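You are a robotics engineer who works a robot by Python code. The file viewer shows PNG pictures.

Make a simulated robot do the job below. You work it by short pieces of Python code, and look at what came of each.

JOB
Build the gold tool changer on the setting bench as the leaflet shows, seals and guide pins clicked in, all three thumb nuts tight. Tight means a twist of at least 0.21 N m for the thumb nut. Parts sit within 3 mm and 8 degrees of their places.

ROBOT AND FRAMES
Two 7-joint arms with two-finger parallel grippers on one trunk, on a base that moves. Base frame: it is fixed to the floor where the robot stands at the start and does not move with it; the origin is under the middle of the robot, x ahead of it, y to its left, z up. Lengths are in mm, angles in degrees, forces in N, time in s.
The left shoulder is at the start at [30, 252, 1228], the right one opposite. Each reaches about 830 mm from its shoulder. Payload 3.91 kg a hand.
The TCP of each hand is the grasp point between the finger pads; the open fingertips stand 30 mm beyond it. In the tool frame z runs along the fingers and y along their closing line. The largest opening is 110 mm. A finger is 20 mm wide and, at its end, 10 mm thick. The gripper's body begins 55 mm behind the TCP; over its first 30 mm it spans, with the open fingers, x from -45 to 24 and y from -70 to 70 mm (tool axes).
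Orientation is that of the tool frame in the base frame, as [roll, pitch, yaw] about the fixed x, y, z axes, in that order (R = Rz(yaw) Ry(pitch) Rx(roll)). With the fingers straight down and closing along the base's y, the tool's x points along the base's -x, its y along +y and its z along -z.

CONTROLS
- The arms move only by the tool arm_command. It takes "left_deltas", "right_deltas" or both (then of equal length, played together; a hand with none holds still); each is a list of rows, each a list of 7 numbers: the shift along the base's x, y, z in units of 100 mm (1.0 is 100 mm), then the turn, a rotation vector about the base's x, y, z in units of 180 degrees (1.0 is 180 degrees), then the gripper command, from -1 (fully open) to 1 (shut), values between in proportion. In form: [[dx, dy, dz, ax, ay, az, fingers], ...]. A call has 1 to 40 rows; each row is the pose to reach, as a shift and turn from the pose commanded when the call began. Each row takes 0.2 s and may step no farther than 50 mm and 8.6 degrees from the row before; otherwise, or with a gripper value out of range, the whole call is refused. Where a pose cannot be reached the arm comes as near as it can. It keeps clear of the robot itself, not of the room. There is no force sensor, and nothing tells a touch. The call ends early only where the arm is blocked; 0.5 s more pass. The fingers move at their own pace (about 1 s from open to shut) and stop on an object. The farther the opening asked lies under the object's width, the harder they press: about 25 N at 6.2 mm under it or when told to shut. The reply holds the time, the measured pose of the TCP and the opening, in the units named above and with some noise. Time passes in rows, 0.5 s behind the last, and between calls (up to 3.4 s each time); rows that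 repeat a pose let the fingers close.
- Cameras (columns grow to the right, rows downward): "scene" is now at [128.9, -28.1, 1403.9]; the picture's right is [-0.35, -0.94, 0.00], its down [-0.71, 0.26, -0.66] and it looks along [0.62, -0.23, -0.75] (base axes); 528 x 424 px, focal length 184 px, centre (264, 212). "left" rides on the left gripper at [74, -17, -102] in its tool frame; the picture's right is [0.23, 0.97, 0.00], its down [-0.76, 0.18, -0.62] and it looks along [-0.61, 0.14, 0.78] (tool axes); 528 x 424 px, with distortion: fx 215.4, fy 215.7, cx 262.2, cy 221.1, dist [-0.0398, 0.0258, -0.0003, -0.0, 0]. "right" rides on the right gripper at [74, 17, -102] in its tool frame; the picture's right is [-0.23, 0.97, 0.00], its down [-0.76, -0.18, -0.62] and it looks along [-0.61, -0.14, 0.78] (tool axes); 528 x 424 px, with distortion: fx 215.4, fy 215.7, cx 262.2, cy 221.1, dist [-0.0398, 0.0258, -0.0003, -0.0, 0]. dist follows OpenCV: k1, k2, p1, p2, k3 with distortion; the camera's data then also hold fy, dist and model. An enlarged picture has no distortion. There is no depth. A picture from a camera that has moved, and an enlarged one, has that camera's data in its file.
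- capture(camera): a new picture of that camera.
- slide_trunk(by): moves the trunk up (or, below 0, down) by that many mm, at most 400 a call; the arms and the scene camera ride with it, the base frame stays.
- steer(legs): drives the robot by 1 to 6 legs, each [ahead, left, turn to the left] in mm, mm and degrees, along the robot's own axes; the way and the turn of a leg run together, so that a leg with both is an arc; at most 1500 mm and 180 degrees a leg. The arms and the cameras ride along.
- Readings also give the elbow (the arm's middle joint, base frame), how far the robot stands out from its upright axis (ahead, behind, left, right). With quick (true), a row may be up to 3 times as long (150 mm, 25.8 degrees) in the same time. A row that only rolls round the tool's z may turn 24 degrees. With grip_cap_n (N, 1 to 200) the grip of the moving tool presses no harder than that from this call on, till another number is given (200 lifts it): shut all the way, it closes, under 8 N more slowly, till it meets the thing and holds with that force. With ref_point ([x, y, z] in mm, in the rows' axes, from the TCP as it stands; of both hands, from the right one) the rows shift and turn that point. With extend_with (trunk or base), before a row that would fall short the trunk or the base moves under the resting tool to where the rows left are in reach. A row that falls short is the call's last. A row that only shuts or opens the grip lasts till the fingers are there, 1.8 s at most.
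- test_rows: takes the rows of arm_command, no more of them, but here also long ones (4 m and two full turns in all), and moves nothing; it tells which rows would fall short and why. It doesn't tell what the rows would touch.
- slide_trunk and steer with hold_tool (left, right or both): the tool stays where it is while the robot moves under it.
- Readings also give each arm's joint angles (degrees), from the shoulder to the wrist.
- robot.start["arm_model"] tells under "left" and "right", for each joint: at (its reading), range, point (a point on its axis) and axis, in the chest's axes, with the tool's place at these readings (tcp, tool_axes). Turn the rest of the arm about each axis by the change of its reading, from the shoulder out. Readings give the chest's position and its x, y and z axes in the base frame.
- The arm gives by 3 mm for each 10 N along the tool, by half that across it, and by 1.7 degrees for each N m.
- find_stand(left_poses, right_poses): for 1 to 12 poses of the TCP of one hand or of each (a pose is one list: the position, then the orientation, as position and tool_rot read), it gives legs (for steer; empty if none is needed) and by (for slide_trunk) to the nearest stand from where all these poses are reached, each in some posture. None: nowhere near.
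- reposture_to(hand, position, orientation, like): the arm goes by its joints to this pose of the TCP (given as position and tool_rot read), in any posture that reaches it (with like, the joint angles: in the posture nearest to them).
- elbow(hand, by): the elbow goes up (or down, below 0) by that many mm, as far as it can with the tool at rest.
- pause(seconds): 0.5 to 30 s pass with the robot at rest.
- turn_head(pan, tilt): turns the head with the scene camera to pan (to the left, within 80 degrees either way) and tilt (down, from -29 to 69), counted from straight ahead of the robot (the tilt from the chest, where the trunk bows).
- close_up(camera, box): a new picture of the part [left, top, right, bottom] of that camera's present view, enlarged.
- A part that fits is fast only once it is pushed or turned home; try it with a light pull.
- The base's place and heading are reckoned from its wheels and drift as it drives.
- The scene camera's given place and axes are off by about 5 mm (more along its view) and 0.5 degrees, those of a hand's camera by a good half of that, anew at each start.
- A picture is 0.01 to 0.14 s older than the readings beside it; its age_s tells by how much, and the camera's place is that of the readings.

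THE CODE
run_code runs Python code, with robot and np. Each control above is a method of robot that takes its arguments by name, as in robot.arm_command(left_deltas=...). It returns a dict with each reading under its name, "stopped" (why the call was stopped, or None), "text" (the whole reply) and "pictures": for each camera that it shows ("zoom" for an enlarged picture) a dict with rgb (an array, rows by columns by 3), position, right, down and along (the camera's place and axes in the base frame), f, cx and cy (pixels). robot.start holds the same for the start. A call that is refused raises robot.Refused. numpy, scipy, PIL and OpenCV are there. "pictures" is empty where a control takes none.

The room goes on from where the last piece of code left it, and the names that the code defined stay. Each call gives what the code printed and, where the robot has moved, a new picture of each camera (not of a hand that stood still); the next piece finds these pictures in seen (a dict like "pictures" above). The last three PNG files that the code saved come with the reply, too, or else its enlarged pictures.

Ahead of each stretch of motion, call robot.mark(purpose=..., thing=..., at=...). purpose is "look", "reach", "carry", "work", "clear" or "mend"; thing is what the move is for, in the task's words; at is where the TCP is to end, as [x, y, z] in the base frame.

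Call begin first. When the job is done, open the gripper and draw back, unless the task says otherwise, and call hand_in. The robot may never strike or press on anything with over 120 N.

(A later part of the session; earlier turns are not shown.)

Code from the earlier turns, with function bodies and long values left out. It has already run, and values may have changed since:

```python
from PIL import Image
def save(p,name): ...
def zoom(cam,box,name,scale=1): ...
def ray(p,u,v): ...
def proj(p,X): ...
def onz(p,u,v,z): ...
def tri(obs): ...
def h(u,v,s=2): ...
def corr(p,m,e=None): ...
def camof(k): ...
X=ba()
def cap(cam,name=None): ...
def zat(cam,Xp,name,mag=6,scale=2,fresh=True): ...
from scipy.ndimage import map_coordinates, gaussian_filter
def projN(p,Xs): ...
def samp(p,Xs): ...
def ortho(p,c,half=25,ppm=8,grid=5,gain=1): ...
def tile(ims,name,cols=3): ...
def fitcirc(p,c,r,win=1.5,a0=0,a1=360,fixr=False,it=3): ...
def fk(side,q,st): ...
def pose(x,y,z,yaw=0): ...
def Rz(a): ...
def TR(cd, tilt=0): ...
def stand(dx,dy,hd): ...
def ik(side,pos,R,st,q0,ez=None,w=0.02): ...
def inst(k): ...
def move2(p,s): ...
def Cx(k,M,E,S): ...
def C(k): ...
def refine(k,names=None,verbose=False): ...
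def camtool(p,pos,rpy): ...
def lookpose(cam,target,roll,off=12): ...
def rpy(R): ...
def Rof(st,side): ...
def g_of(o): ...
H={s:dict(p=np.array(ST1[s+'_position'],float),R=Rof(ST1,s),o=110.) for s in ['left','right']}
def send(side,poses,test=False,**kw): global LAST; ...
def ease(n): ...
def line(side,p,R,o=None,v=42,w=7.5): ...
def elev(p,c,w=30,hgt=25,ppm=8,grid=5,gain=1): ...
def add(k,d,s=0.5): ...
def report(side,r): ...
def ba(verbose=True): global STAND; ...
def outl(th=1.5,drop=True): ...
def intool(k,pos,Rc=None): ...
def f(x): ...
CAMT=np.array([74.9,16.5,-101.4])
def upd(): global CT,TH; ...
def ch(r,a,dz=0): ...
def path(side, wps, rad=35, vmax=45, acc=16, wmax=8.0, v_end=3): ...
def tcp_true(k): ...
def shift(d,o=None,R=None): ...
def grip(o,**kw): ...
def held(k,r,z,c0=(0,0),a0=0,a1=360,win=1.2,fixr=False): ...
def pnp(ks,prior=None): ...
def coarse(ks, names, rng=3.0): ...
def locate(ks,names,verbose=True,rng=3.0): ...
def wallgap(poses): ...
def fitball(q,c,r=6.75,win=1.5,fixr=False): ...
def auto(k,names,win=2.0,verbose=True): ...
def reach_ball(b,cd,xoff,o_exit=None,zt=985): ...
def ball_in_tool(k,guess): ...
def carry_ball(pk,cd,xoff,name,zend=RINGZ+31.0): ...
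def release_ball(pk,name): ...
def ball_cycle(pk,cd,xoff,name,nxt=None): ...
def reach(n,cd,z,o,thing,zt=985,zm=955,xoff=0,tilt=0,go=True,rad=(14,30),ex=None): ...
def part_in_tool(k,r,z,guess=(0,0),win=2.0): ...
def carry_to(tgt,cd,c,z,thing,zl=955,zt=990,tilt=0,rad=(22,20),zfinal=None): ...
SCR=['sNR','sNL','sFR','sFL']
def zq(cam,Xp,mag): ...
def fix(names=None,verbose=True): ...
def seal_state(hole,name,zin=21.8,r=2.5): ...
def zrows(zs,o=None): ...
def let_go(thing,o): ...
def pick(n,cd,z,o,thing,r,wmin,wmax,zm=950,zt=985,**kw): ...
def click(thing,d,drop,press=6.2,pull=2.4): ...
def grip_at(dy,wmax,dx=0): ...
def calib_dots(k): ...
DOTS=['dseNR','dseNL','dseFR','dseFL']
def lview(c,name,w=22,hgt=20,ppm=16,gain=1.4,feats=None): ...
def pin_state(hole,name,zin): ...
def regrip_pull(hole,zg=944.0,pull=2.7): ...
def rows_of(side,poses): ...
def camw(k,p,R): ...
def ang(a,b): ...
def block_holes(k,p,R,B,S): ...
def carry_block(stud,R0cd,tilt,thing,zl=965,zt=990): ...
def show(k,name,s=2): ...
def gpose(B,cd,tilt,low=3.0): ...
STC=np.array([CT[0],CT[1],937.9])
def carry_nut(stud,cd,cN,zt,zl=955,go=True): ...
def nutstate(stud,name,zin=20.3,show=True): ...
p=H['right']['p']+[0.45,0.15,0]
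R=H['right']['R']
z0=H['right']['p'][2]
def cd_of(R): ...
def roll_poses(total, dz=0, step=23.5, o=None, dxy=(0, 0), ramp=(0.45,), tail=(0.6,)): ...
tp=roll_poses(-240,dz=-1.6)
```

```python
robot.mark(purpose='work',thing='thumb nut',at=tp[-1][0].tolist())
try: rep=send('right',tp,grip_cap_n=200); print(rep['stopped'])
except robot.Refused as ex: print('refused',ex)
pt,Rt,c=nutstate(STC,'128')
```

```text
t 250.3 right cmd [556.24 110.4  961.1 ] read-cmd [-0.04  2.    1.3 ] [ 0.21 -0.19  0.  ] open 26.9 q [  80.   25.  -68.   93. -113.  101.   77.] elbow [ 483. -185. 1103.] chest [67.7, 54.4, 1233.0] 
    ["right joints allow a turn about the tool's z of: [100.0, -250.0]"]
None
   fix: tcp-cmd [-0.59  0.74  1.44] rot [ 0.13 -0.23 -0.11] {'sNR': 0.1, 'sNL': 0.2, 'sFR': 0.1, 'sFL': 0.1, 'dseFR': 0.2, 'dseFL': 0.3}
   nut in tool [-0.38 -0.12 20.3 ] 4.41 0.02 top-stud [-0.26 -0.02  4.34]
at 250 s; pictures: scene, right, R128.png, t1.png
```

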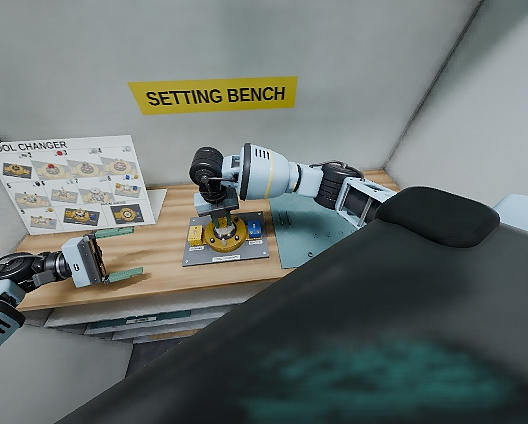

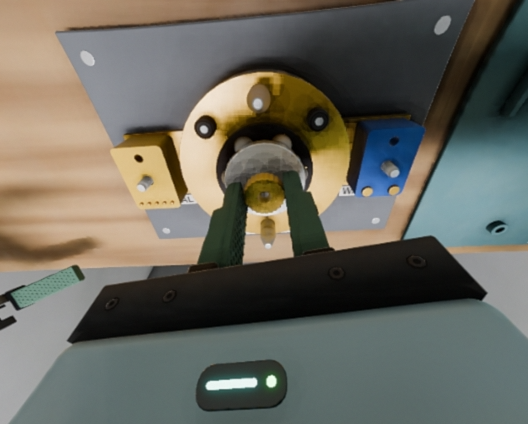

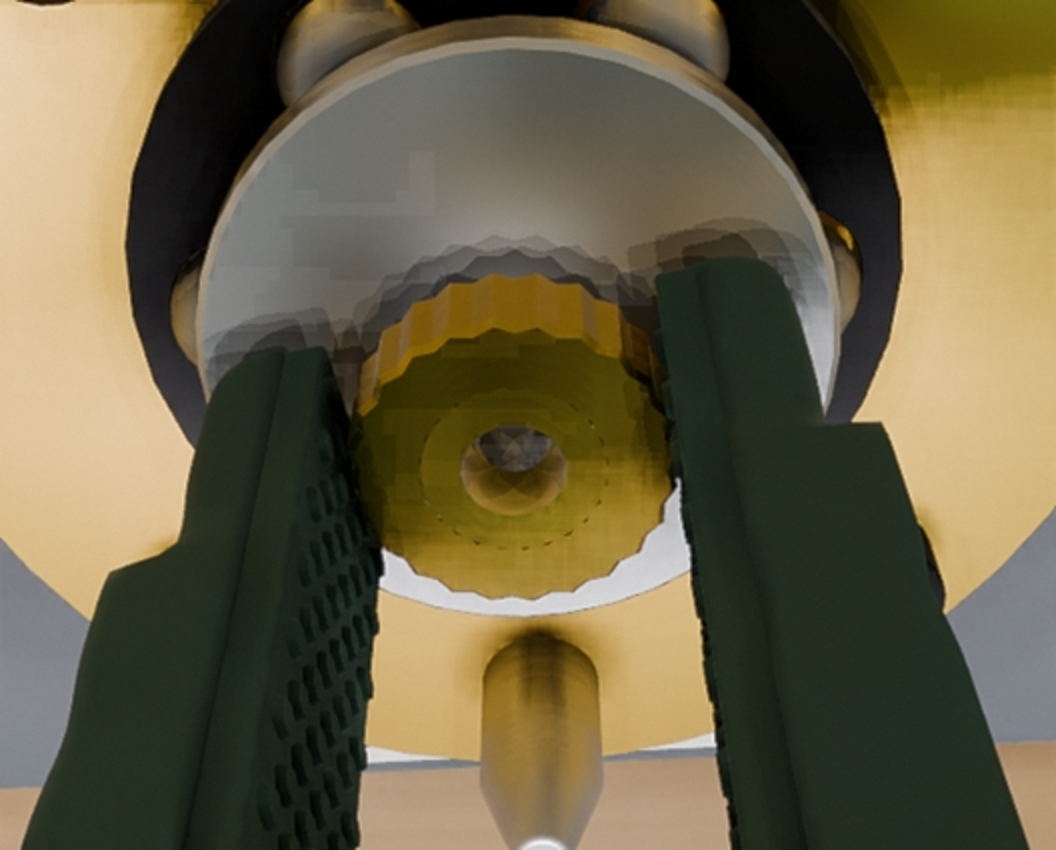

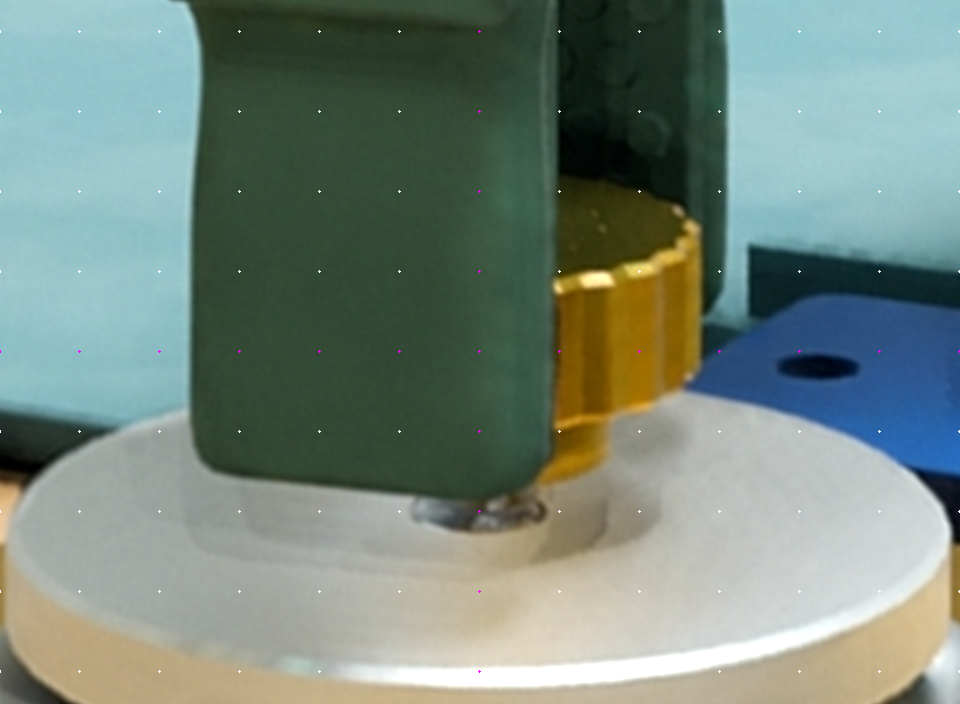

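```python
PITCH=1.25; CD=[4.0]
def seq(parts):
    # parts: list of ('roll',deg,dz) / ('grip',o); returns poses, leaves H untouched
    Hs=dict(H['right']); out=[]
    for pa in parts:
        if pa[0]=='roll': q=roll_poses(pa[1],dz=pa[2],**(pa[3] if len(pa)>3 else {}))
        else: q=[(H['right']['p'],H['right']['R'],pa[1])]
        out+=q; H['right'].update(p=q[-1][0],R=q[-1][1],o=q[-1][2])
    H['right'].update(Hs); return out
def run(tp,**kw):
    t=send('right',tp,test=True); print(len(tp),t[:300]); assert t.startswith('every')
    robot.mark(purpose='work',thing='thumb nut',at=tp[-1][0].tolist()); rep=send('right',tp,**kw); print('   stopped',rep['stopped']); return rep
tp=seq([('roll',-88,0.3),('grip',34),('roll',330,1.5),('grip',0),('roll',-330,-1.15)])
print(len(tp))
rep=run(tp)
pt,Rt,c=nutstate(STC,'129',zin=21.0)
```

```text
37
37 every row is in reach
t 258.8 right cmd [556.24 110.4  961.75] read-cmd [ 0.26  0.   -1.05] [-0.19 -0.12 -0.2 ] open 26.9 q [  77.   24.  -64.   93. -116.  104.  164.] elbow [ 476. -179. 1090.] chest [67.5, 54.2, 1233.4] 
    ["right joints allow a turn about the tool's z of: [10.0, -340.0]"]
   stopped None
   fix: tcp-cmd [-0.59  0.64  0.11] rot [-0.2  -0.02 -0.2 ] {'dseNR': 0.1, 'dseFR': 0.0}
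   nut in tool [-0.55 -0.18 21.  ] 4.34 0.06 top-stud [0.16 0.23 2.96]
at 259 s; pictures: scene, right, R129.png, t1.png
```

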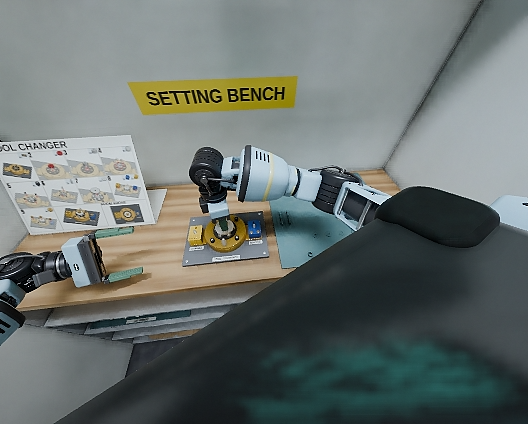

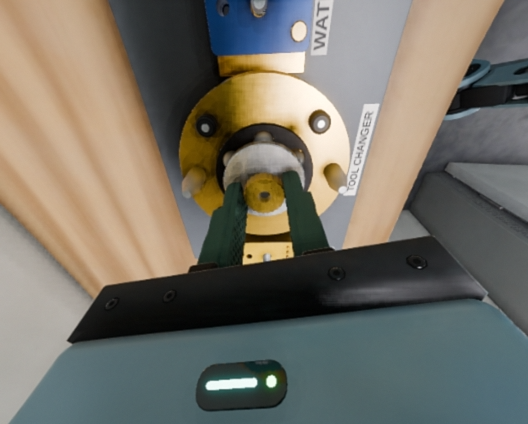

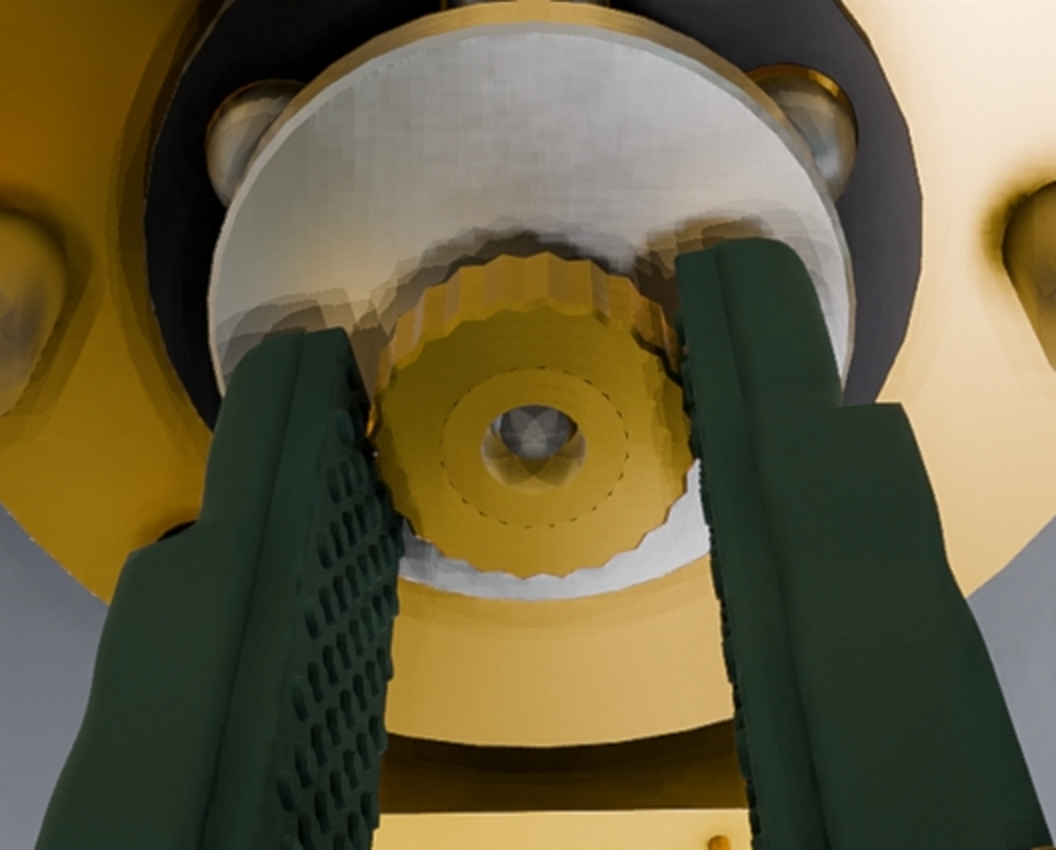

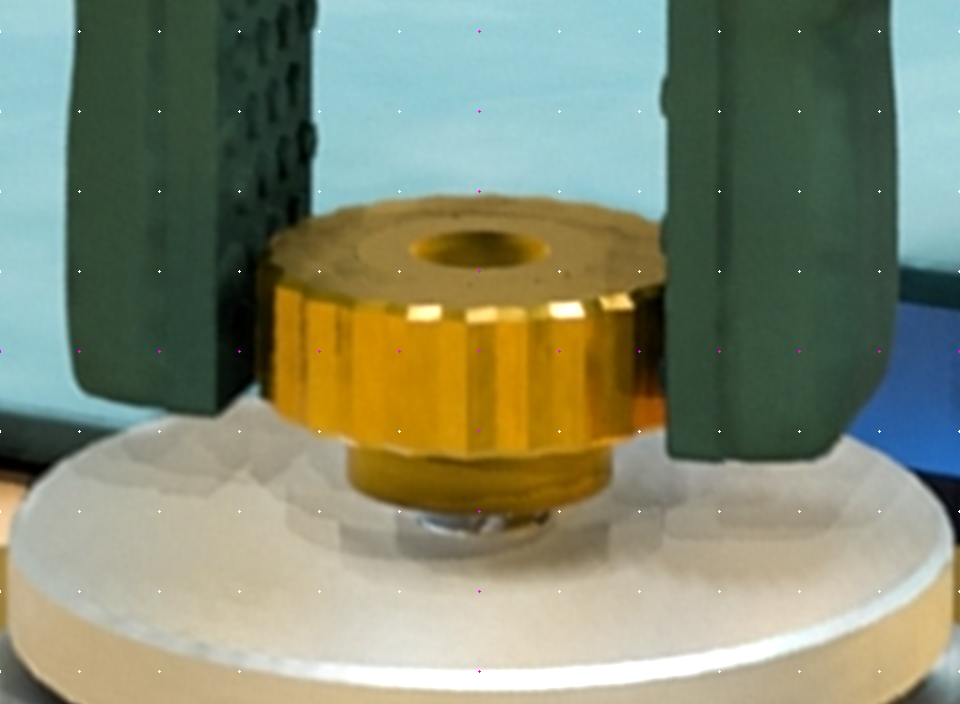

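```python
tp=seq([('grip',34),('roll',330,0.4),('grip',0),('roll',-330,-1.15)])
rep=run(tp)
pt,Rt,c=nutstate(STC,'130',zin=21.0)
```

```text
32 every row is in reach
t 266.7 right cmd [556.24 110.4  961.  ] read-cmd [-0.24  1.1  -0.1 ] [-0.19 -0.12 -0.1 ] open 26.4 q [  78.   24.  -66.   93. -115.  103.  164.] elbow [ 475. -181. 1095.] chest [67.6, 54.1, 1233.3] 
    ["right joints allow a turn about the tool's z of: [10.0, -340.0]"]
   stopped None
   fix: tcp-cmd [-0.65  0.68 -0.11] rot [-0.16 -0.11 -0.12] {'dseNR': 0.0, 'dseFR': 0.0}
   nut in tool [-0.39 -0.12 21.  ] 4.37 0.03 top-stud [0.09 0.12 1.99]
at 267 s; pictures: scene, R130.png, t1.png
```

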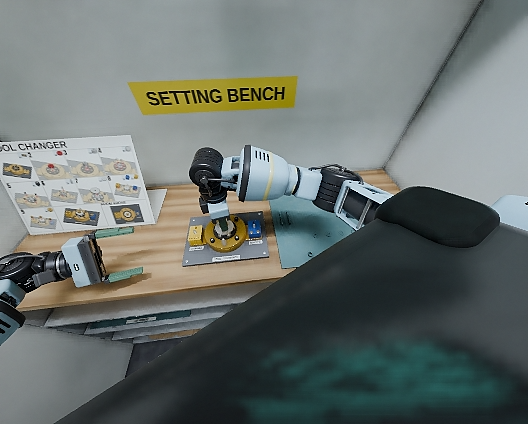

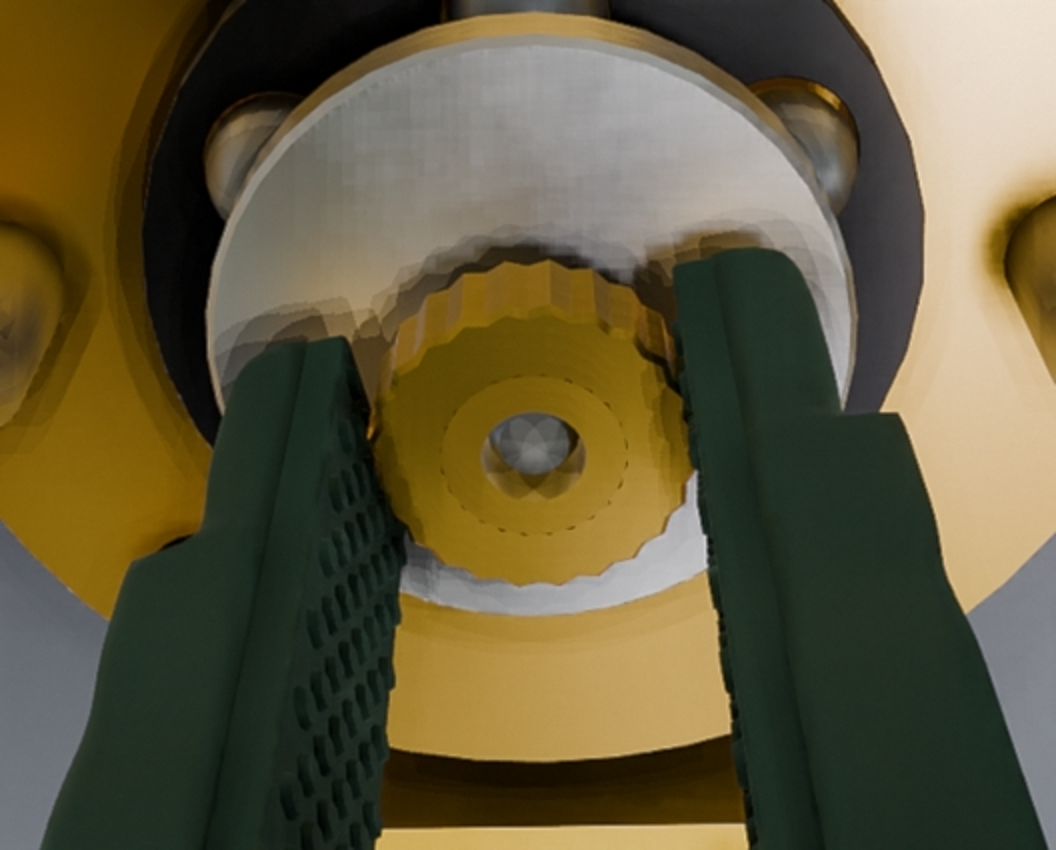

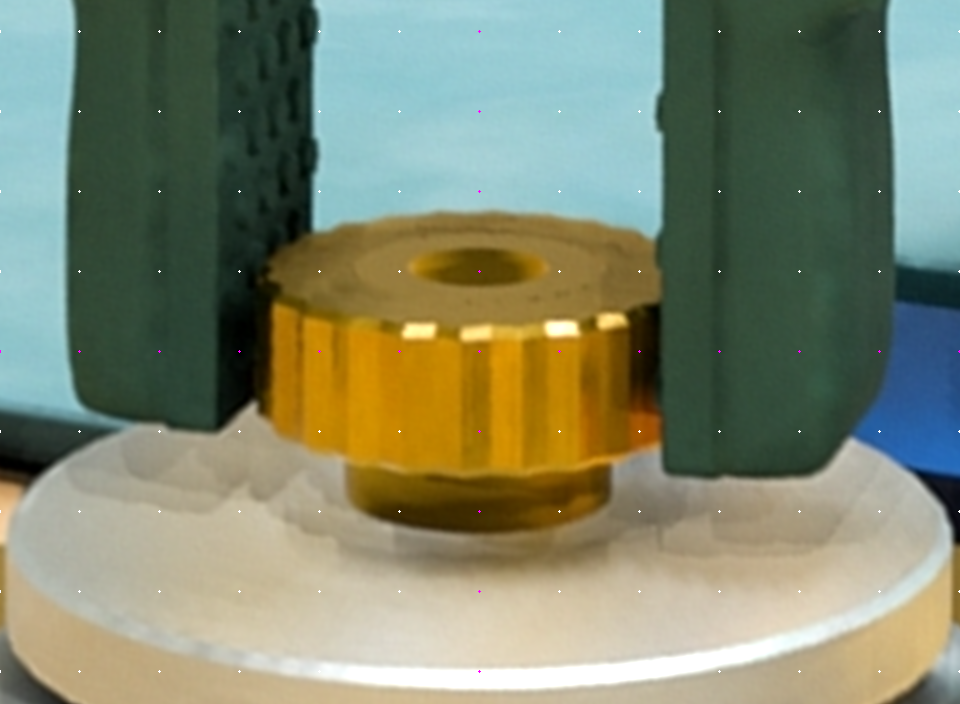

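```python
tp=seq([('grip',34),('roll',330,0.1),('grip',0),('roll',-330,-1.15)])
rep=run(tp)
pt,Rt,c=nutstate(STC,'131',zin=21.0)
```

```text
32 every row is in reach
t 274.4 right cmd [556.24 110.4  959.95] read-cmd [-0.44  0.6  -1.45] [-0.09 -0.11 -0.1 ] open 25.7 q [  78.   24.  -66.   93. -114.  102.  164.] elbow [ 478. -183. 1096.] chest [67.6, 54.0, 1233.2] 
    ["right joints allow a turn about the tool's z of: [10.0, -340.0]"]
   stopped None
   fix: tcp-cmd [-0.54  0.53 -0.72] rot [-0.26 -0.02 -0.13] {'dseNR': 0.2, 'dseNL': 0.3, 'dseFR': 0.2}
   nut in tool [-0.85 -0.09 21.  ] 4.36 0.02 top-stud [0.09 0.39 0.33]
at 274 s; pictures: scene, R131.png, t1.png
```

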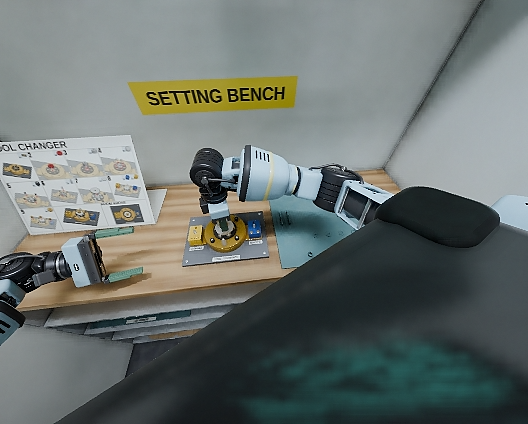

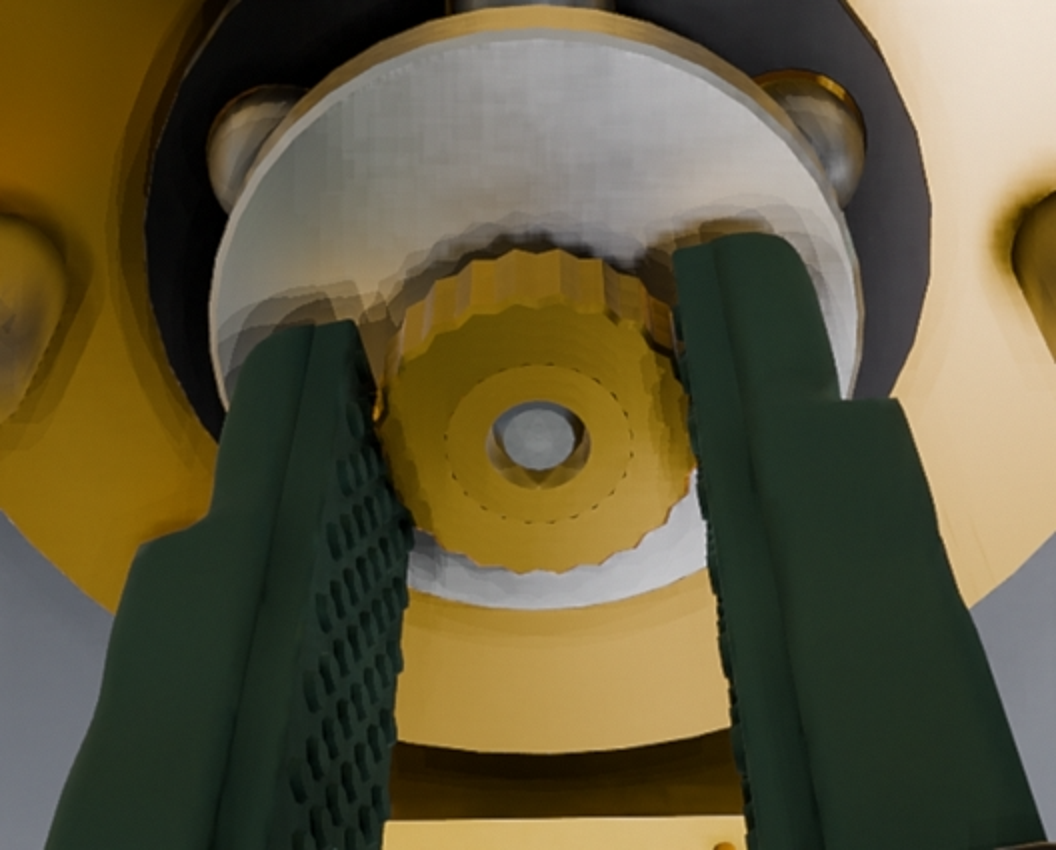

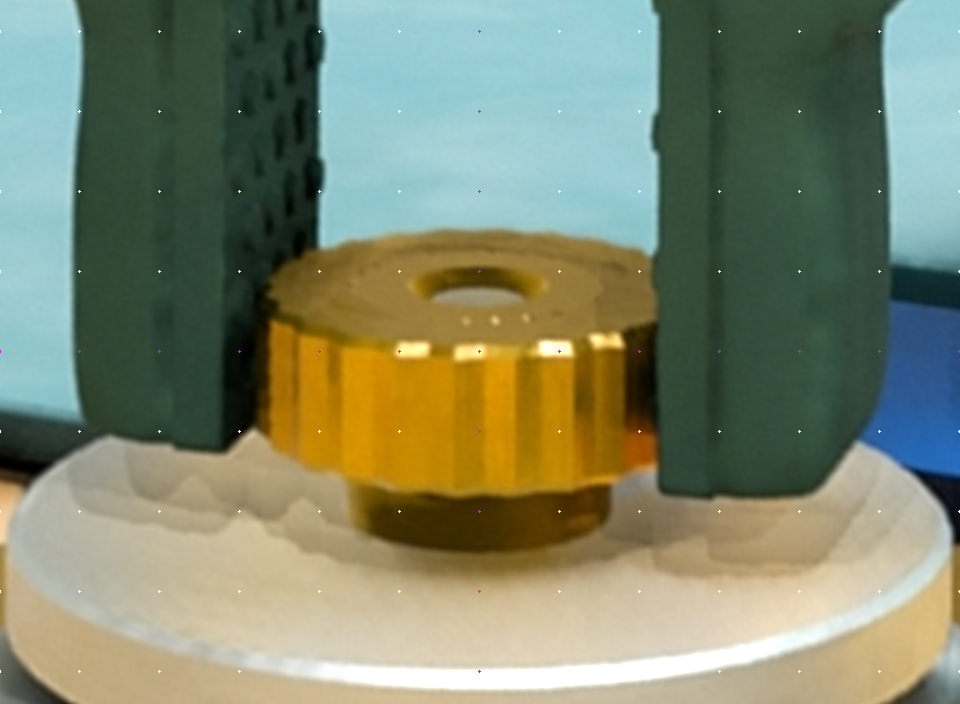

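```python
tp=seq([('grip',34),('roll',270,0.0),('grip',0),('roll',-150,-0.35,dict(tail=(0.7,0.45,0.3)))])
rep=run(tp)
pt,Rt,c=nutstate(STC,'132',zin=21.0)
print(rep['right_tool_rot'],cd_of(H['right']['R']))
```

```text
24 every row is in reach
t 280.5 right cmd [556.24 110.4  959.6 ] read-cmd [-0.44  0.4  -1.1 ] [0.08 0.06 0.4 ] open 25.7 q [  87.   27.  -78.   93. -106.   94.   47.] elbow [ 494. -189. 1136.] chest [67.6, 54.3, 1232.9] 
    ["right joints allow a turn about the tool's z of: [130.0, -220.0]"]
   stopped None
   fix: tcp-cmd [-1.4   0.21 -0.12] rot [ 0.06 -0.12  0.26] {'sNL': 0.2, 'sFR': 0.3, 'dseNR': 0.1, 'dseNL': 0.1, 'dseFR': 0.2, 'dseFL': 0.1}
   nut in tool [ 0.37 -0.2  21.  ] 3.86 0.1 top-stud [-0.55 -0.28  0.58]
[-179.9, 0.0, 36.4] 35.99999999999997
at 280 s; pictures: scene, right, R132.png, t1.png
```

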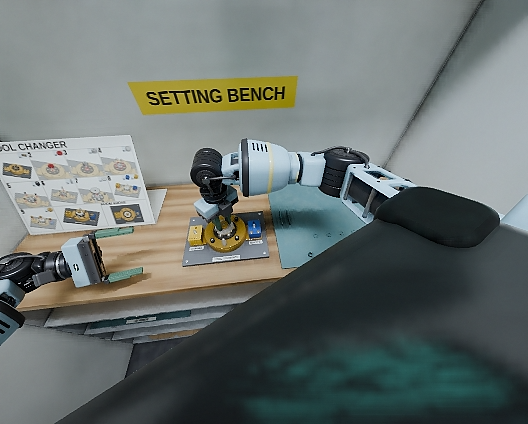

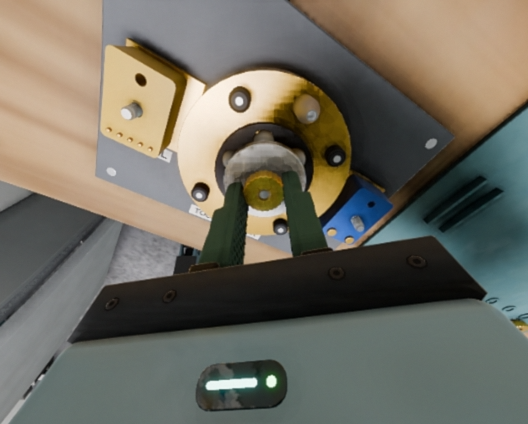

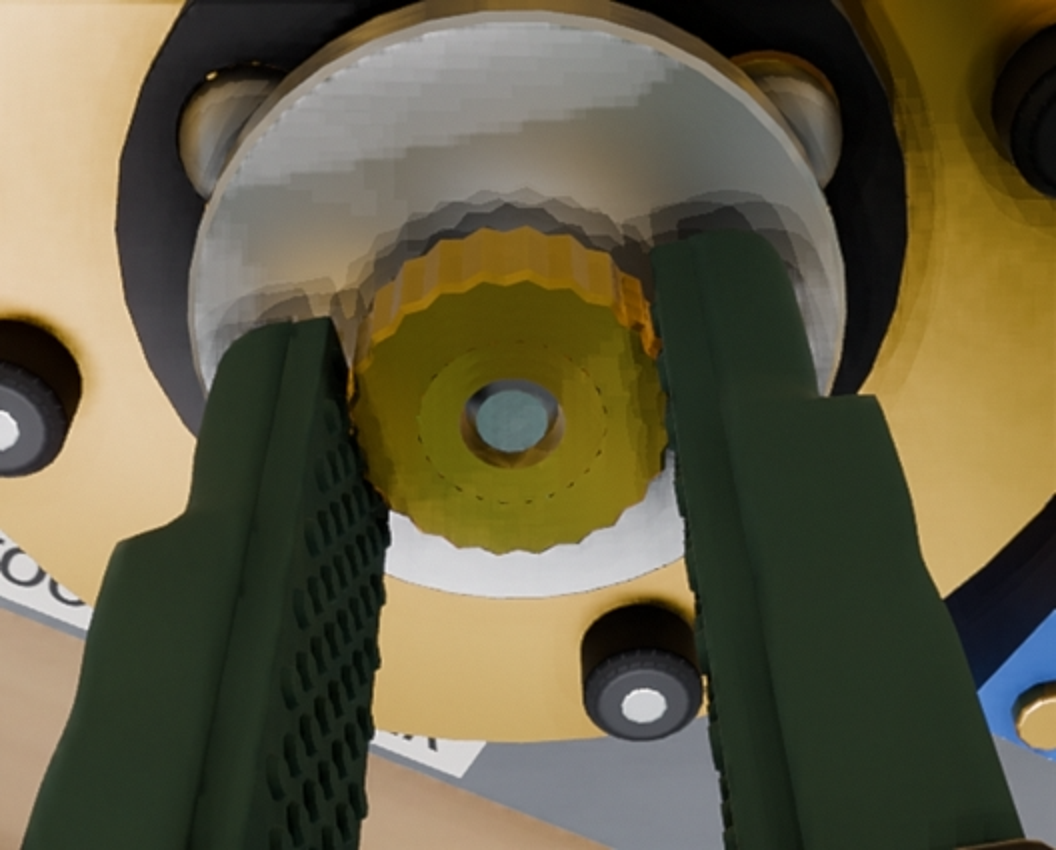

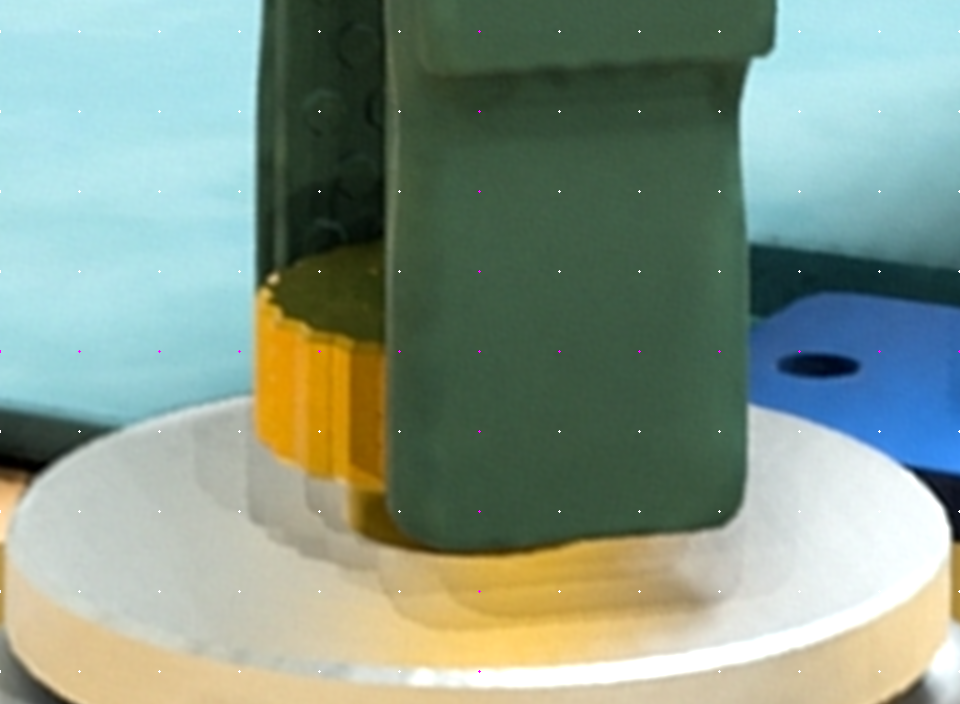

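```python
def knurl(k,zin,c=None,Ns=(22,23,24,25,26),verbose=True):
    q=intool(k,CAMT)
    if c is None:
        c,rr,e=fitcirc(q,[0,0,zin],13.5,win=2.0,fixr=False)
    a=np.radians(np.r_[np.arange(130,230,.5),np.arange(-50,50,.5)]); rs=np.linspace(12.9,13.9,6)
    G=np.array(c)+np.stack([np.cos(a),np.sin(a),0*a],-1)[:,None,:]*rs[None,:,None]
    S=samp(q,G).mean(1); out={}
    for nm,sl in [('back',slice(0,200)),('front',slice(200,400))]:
        s=S[sl]; s=s-gaussian_filter(s,(16,0)); w=np.hanning(200)[:,None]
        Z={N:(s*w*np.exp(-1j*N*a[sl])[:,None]).sum(0) for N in Ns}
        z=Z[24]; j=np.abs(z).argmax(); out[nm]=(round(float(-np.degrees(np.angle(z[j]))/24%15),2),int(j),int(abs(z[j])),max(Z,key=lambda N:np.abs(Z[N]).max()))
    if verbose: print(k,np.round(c,2),out)
    return out
for k,z in [('R125',20.3),('R126',20.3),('R127',20.3),('R128',20.3),('R129',21),('R130',21),('R131',21),('R132',21)]: knurl(k,z)
def toolview(k,zin,half=17,ppm=14): 
    return ortho(intool(k,CAMT),[0,0,zin],half=half,ppm=ppm,gain=1.3)
tile([toolview('R131',21),toolview('R132',21)],'t1.png') if False else None
a1=toolview('R131',21); a2=toolview('R132',21); im=Image.new('RGB',(a1.width*2,a1.height)); im.paste(a1,(0,0)); im.paste(a2,(a1.width,0)); im.save('t1.png')
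```

```text
R125 [ 0.18 -0.27 20.3 ] {'back': (13.92, 2, 276, 26), 'front': (0.98, 0, 182, 22)}
R126 [ 0.21 -0.17 20.3 ] {'back': (13.87, 2, 507, 24), 'front': (0.15, 0, 225, 22)}
R127 [-0.1  -0.05 20.3 ] {'back': (13.36, 2, 1391, 24), 'front': (0.74, 2, 130, 22)}
R128 [-0.48 -0.16 20.3 ] {'back': (12.77, 2, 1305, 23), 'front': (13.9, 0, 700, 24)}
R129 [-0.71 -0.12 21.  ] {'back': (9.52, 2, 1180, 23), 'front': (10.39, 0, 311, 24)}
R130 [-0.48 -0.18 21.  ] {'back': (9.71, 2, 973, 23), 'front': (11.05, 0, 269, 25)}
R131 [-0.94 -0.15 21.  ] {'back': (11.52, 2, 897, 23), 'front': (12.9, 0, 309, 24)}
R132 [ 0.86 -0.22 21.  ] {'back': (9.38, 2, 1476, 23), 'front': (11.59, 0, 534, 23)}
at 280 s; pictures: t1.png
```

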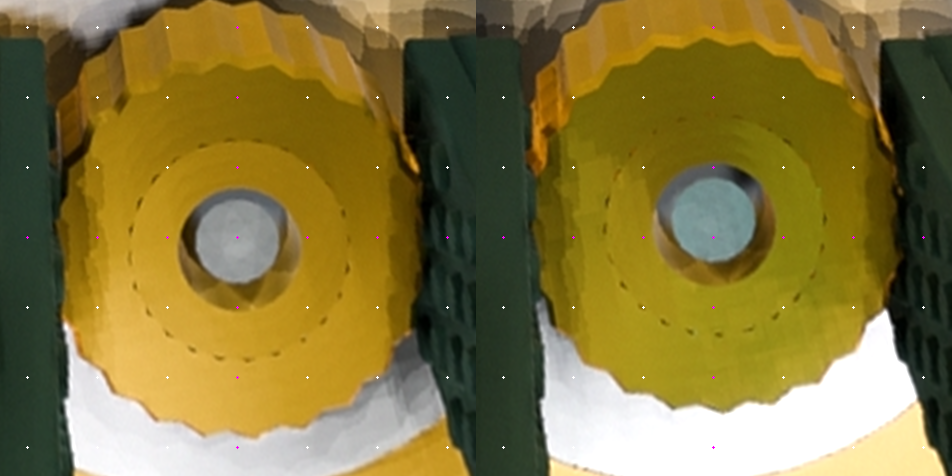

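```python
tp=roll_poses(-37,dz=0,step=11,ramp=(0.6,),tail=(0.7,0.4))
rep=run(tp)
pt,Rt,c=nutstate(STC,'133',zin=21.0)
knurl('R132',21); knurl('R133',21)
print(rep['right_tool_rot'],cd_of(H['right']['R']))
```

```text
5 every row is in reach
t 281.9 right cmd [556.24 110.4  959.6 ] read-cmd [-0.04  0.8  -0.7 ] [ 0.21  0.3  -0.1 ] open 26.7 q [  84.   26.  -75.   93. -108.   96.   84.] elbow [ 490. -190. 1126.] chest [67.8, 54.6, 1232.9] 
    ["right joints allow a turn about the tool's z of: [100.0, -250.0]"]
   stopped None
   fix: tcp-cmd [-1.01  0.8   0.27] rot [ 0.16  0.16 -0.08] {'sNR': 0.1, 'sNL': 0.1, 'dseNL': 2.7, 'sFL': 0.1, 'dseFR': 0.1, 'dseFL': 0.5}
   nut in tool [ 0.73  0.01 21.  ] 4.38 0.03 top-stud [ 0.29 -0.07  0.96]
R132 [ 0.86 -0.22 21.  ] {'back': (9.38, 2, 1476, 23), 'front': (11.59, 0, 534, 23)}
R133 [ 0.6   0.03 21.  ] {'back': (14.41, 2, 1156, 23), 'front': (0.04, 0, 598, 24)}
[-179.8, 0.3, -1.1] -1.0000000000000322
at 282 s; pictures: scene, right, R133.png, t1.png
```

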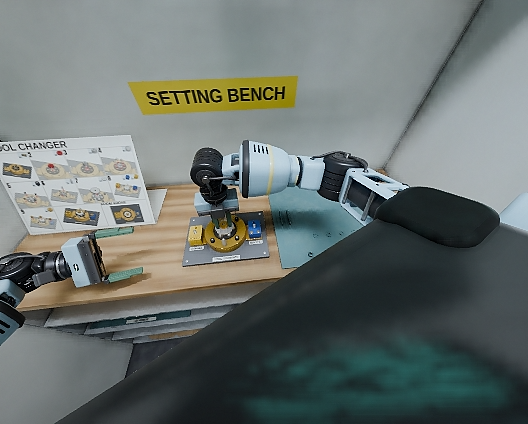

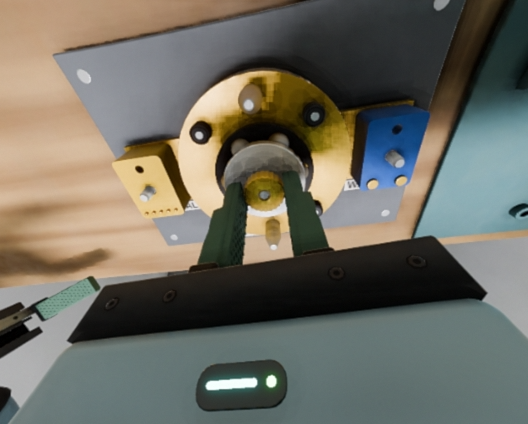

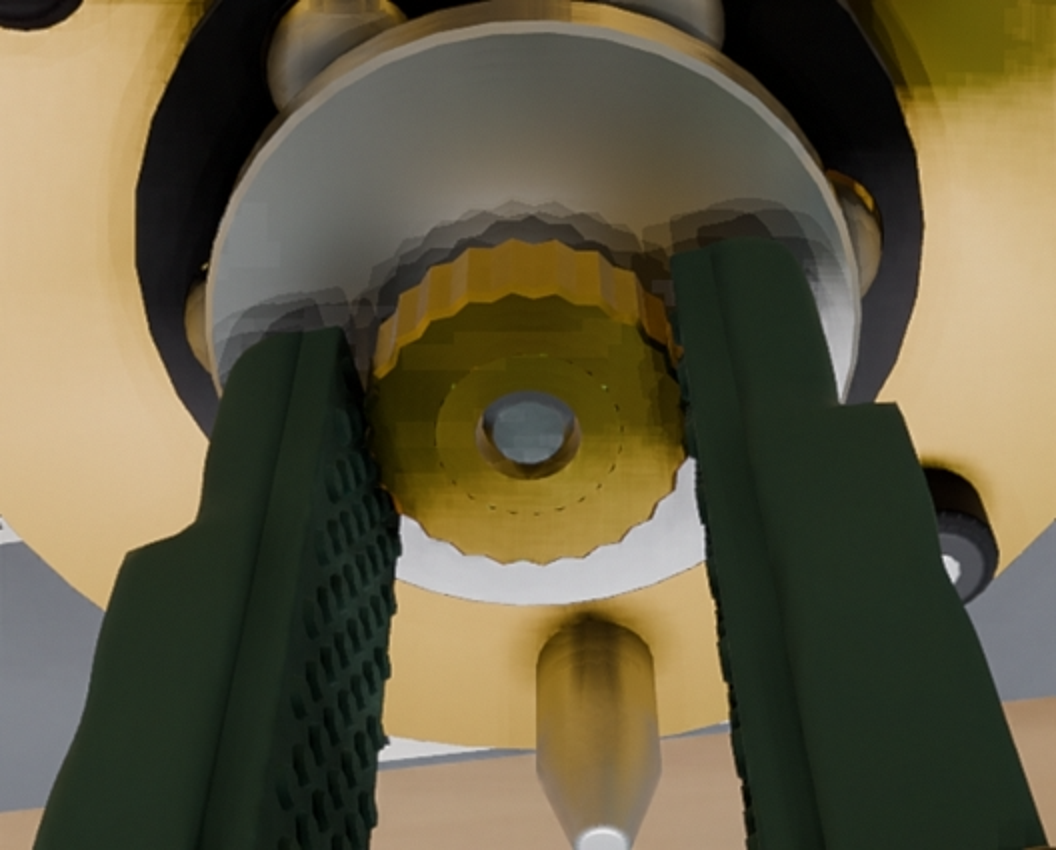

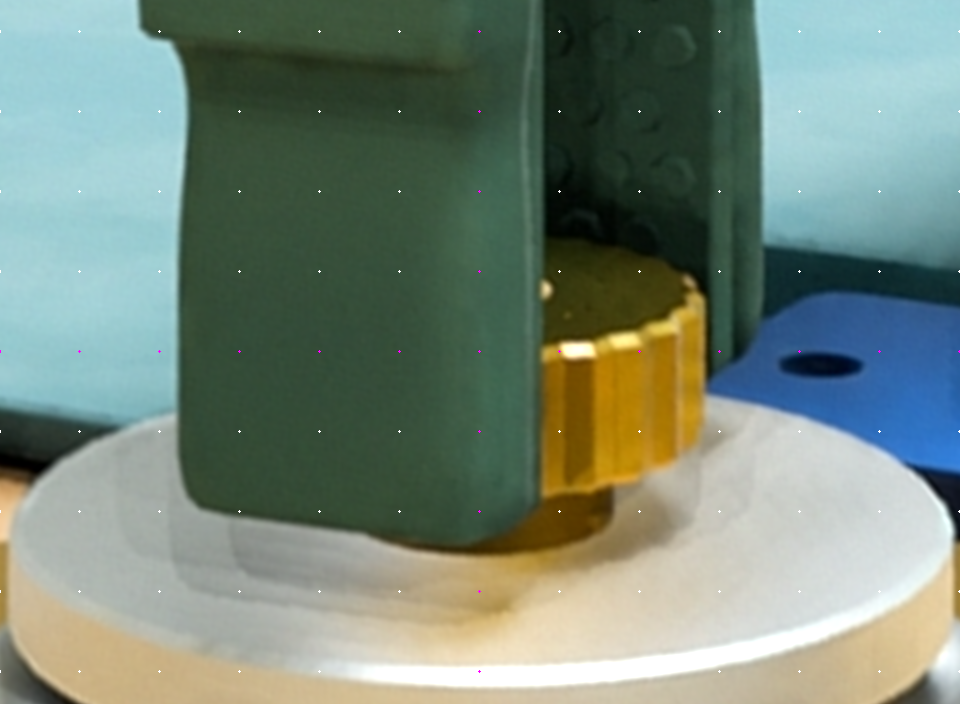

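```python
def probe(d,name,zin=21.0):
    rep=send('right',[(H['right']['p'],Rz(-d)@H['right']['R'],0)])
    cap('right'); k=zq('right',H['right']['p']-[0,0,22],4); o=knurl(k,zin,verbose=False); pt,Rt=fix(SCR+DOTS,verbose=False)
    ph=np.degrees(np.angle(np.exp(1j*np.radians(24*o['back'][0]))+np.exp(1j*np.radians(24*o['front'][0]))))/24
    cdc=cd_of(H['right']['R']); lag=cd_of(Rt)-cdc; lr=(rep['right_tool_rot'][2]-cdc+180)%360-180
    print('>>> cd %.1f lag cam %.2f read %.2f open %.1f  nut phase world %.1f tool %.1f'%(cdc,lag,lr,rep['right_opening'],(cd_of(Rt)-ph)%15,ph%15))
    return lag,lr
robot.mark(purpose='work',thing='thumb nut',at=H['right']['p'].tolist())
for i in range(3): probe(4,'p')
```

```text
t 282.5 right cmd [556.24 110.4  959.6 ] read-cmd [-0.14  0.8  -0.7 ] [ 0.23  0.28 -0.4 ] open 26.3 q [  84.   26.  -74.   92. -108.   96.   88.] elbow [ 486. -186. 1125.] chest [67.5, 54.4, 1233.0] 
    ["right joints allow a turn about the tool's z of: [90.0, -260.0]"]
>>> cd -5.0 lag cam -0.29 read -0.40 open 26.3  nut phase world 14.3 tool 10.4
t 282.9 right cmd [556.24 110.4  959.6 ] read-cmd [ 0.26  1.4  -1.8 ] [ 0.3  -0.05  0.  ] open 26.0 q [  84.   26.  -74.   93. -109.   97.   92.] elbow [ 488. -189. 1123.] chest [68.1, 54.5, 1232.9] 
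    ["right joints allow a turn about the tool's z of: [90.0, -260.0]"]
>>> cd -9.0 lag cam -0.06 read 0.00 open 26.0  nut phase world 14.2 tool 6.7
t 283.4 right cmd [556.24 110.4  959.6 ] read-cmd [-0.14  1.5  -1.8 ] [ 0.15 -0.24  0.5 ] open 26.0 q [  83.   26.  -74.   93. -109.   97.   95.] elbow [ 491. -191. 1122.] chest [67.9, 54.4, 1232.9] 
    ["right joints allow a turn about the tool's z of: [80.0, -270.0]"]
>>> cd -13.0 lag cam 0.64 read 0.50 open 26.0  nut phase world 14.0 tool 3.6
at 283 s; pictures: scene, right, 1035_zoom.png, 1036_zoom.png, 1037_zoom.png
```

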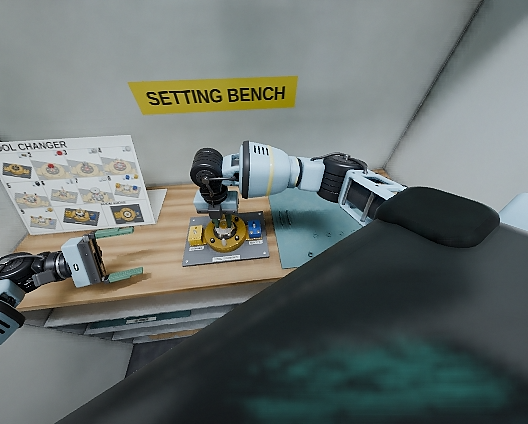

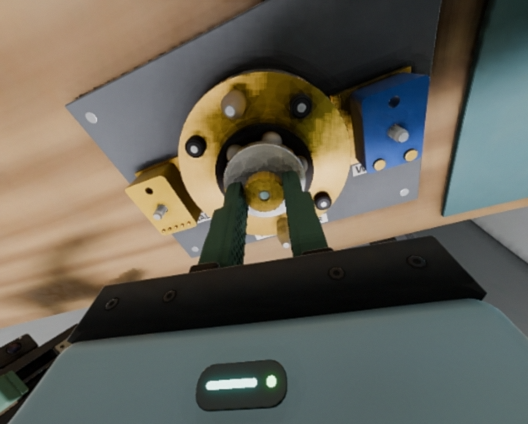

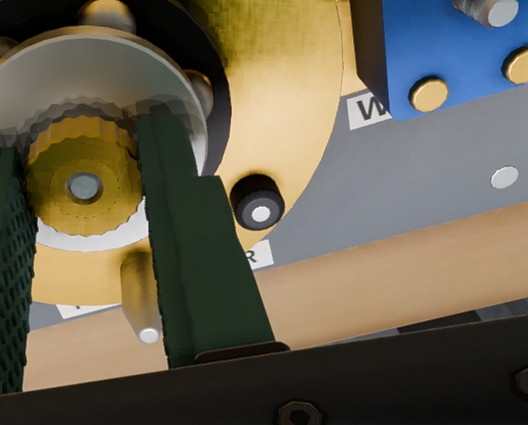

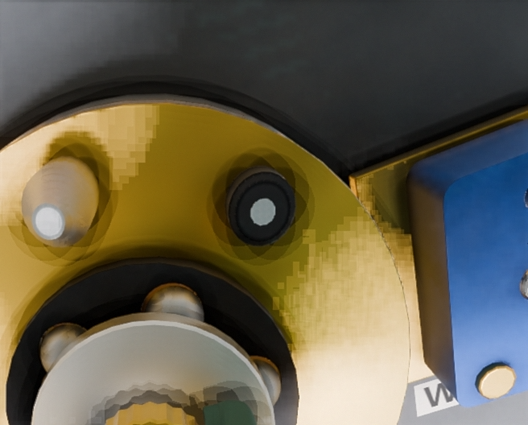

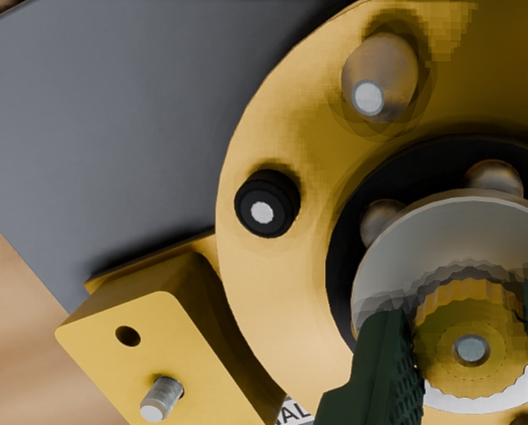

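```python
robot.mark(purpose='clear',thing='thumb nut',at=(H['right']['p']+[0,0,25]).tolist())
grip(41)
R=TR(120); p=np.array([X['nut2'][0],X['nut2'][1],902.9]); p0=H['right']['p']
tp=path('right',[((p0[0],p0[1],994),None,None),((p[0],p[1],955),R,None),(p,None,None)],rad=[14,28],v_end=2)
t=send('right',tp,test=True); print(len(tp),wallgap(tp),t); assert t.startswith('every')
robot.mark(purpose='reach',thing='thumb nut',at=p.tolist()); send('right',tp,grip_cap_n=14)
zat('right',X['nut2'],'R134',mag=4)
c,rr,e=part_in_tool('R134',4.35,20.5); print(c,rr,e)
lview(STC+[0,0,-3],'L134',w=30,hgt=22,ppm=16).save('t1.png')
```

```text
t 284.1 right cmd [556.24 110.4  959.6 ] read-cmd [-1.64 -0.8  -2.  ] [ 0.07 -0.12 -0.1 ] open 41.0 q [  83.   26.  -74.   93. -109.   97.   96.] elbow [ 487. -190. 1123.] chest [67.9, 54.3, 1232.9] 
    ["right joints allow a turn about the tool's z of: [80.0, -270.0]"]
24 93.5 every row is in reach
t 289.3 right cmd [ 647.34 -480.14  902.9 ] read-cmd [-0.24  0.04 -1.  ] [0.09 0.05 0.1 ] open 41.0 q [  72.   80.  -75.   62.  -86.   72. -119.] elbow [ 354. -452. 1185.] chest [69.0, 56.1, 1233.1] 
    ["right joints allow a turn about the tool's z of: [290.0, -50.0]"]
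[ 0.32  0.4  20.5 ] 4.38 0.01
at 289 s; pictures: scene, right, R134.png, t1.png
```

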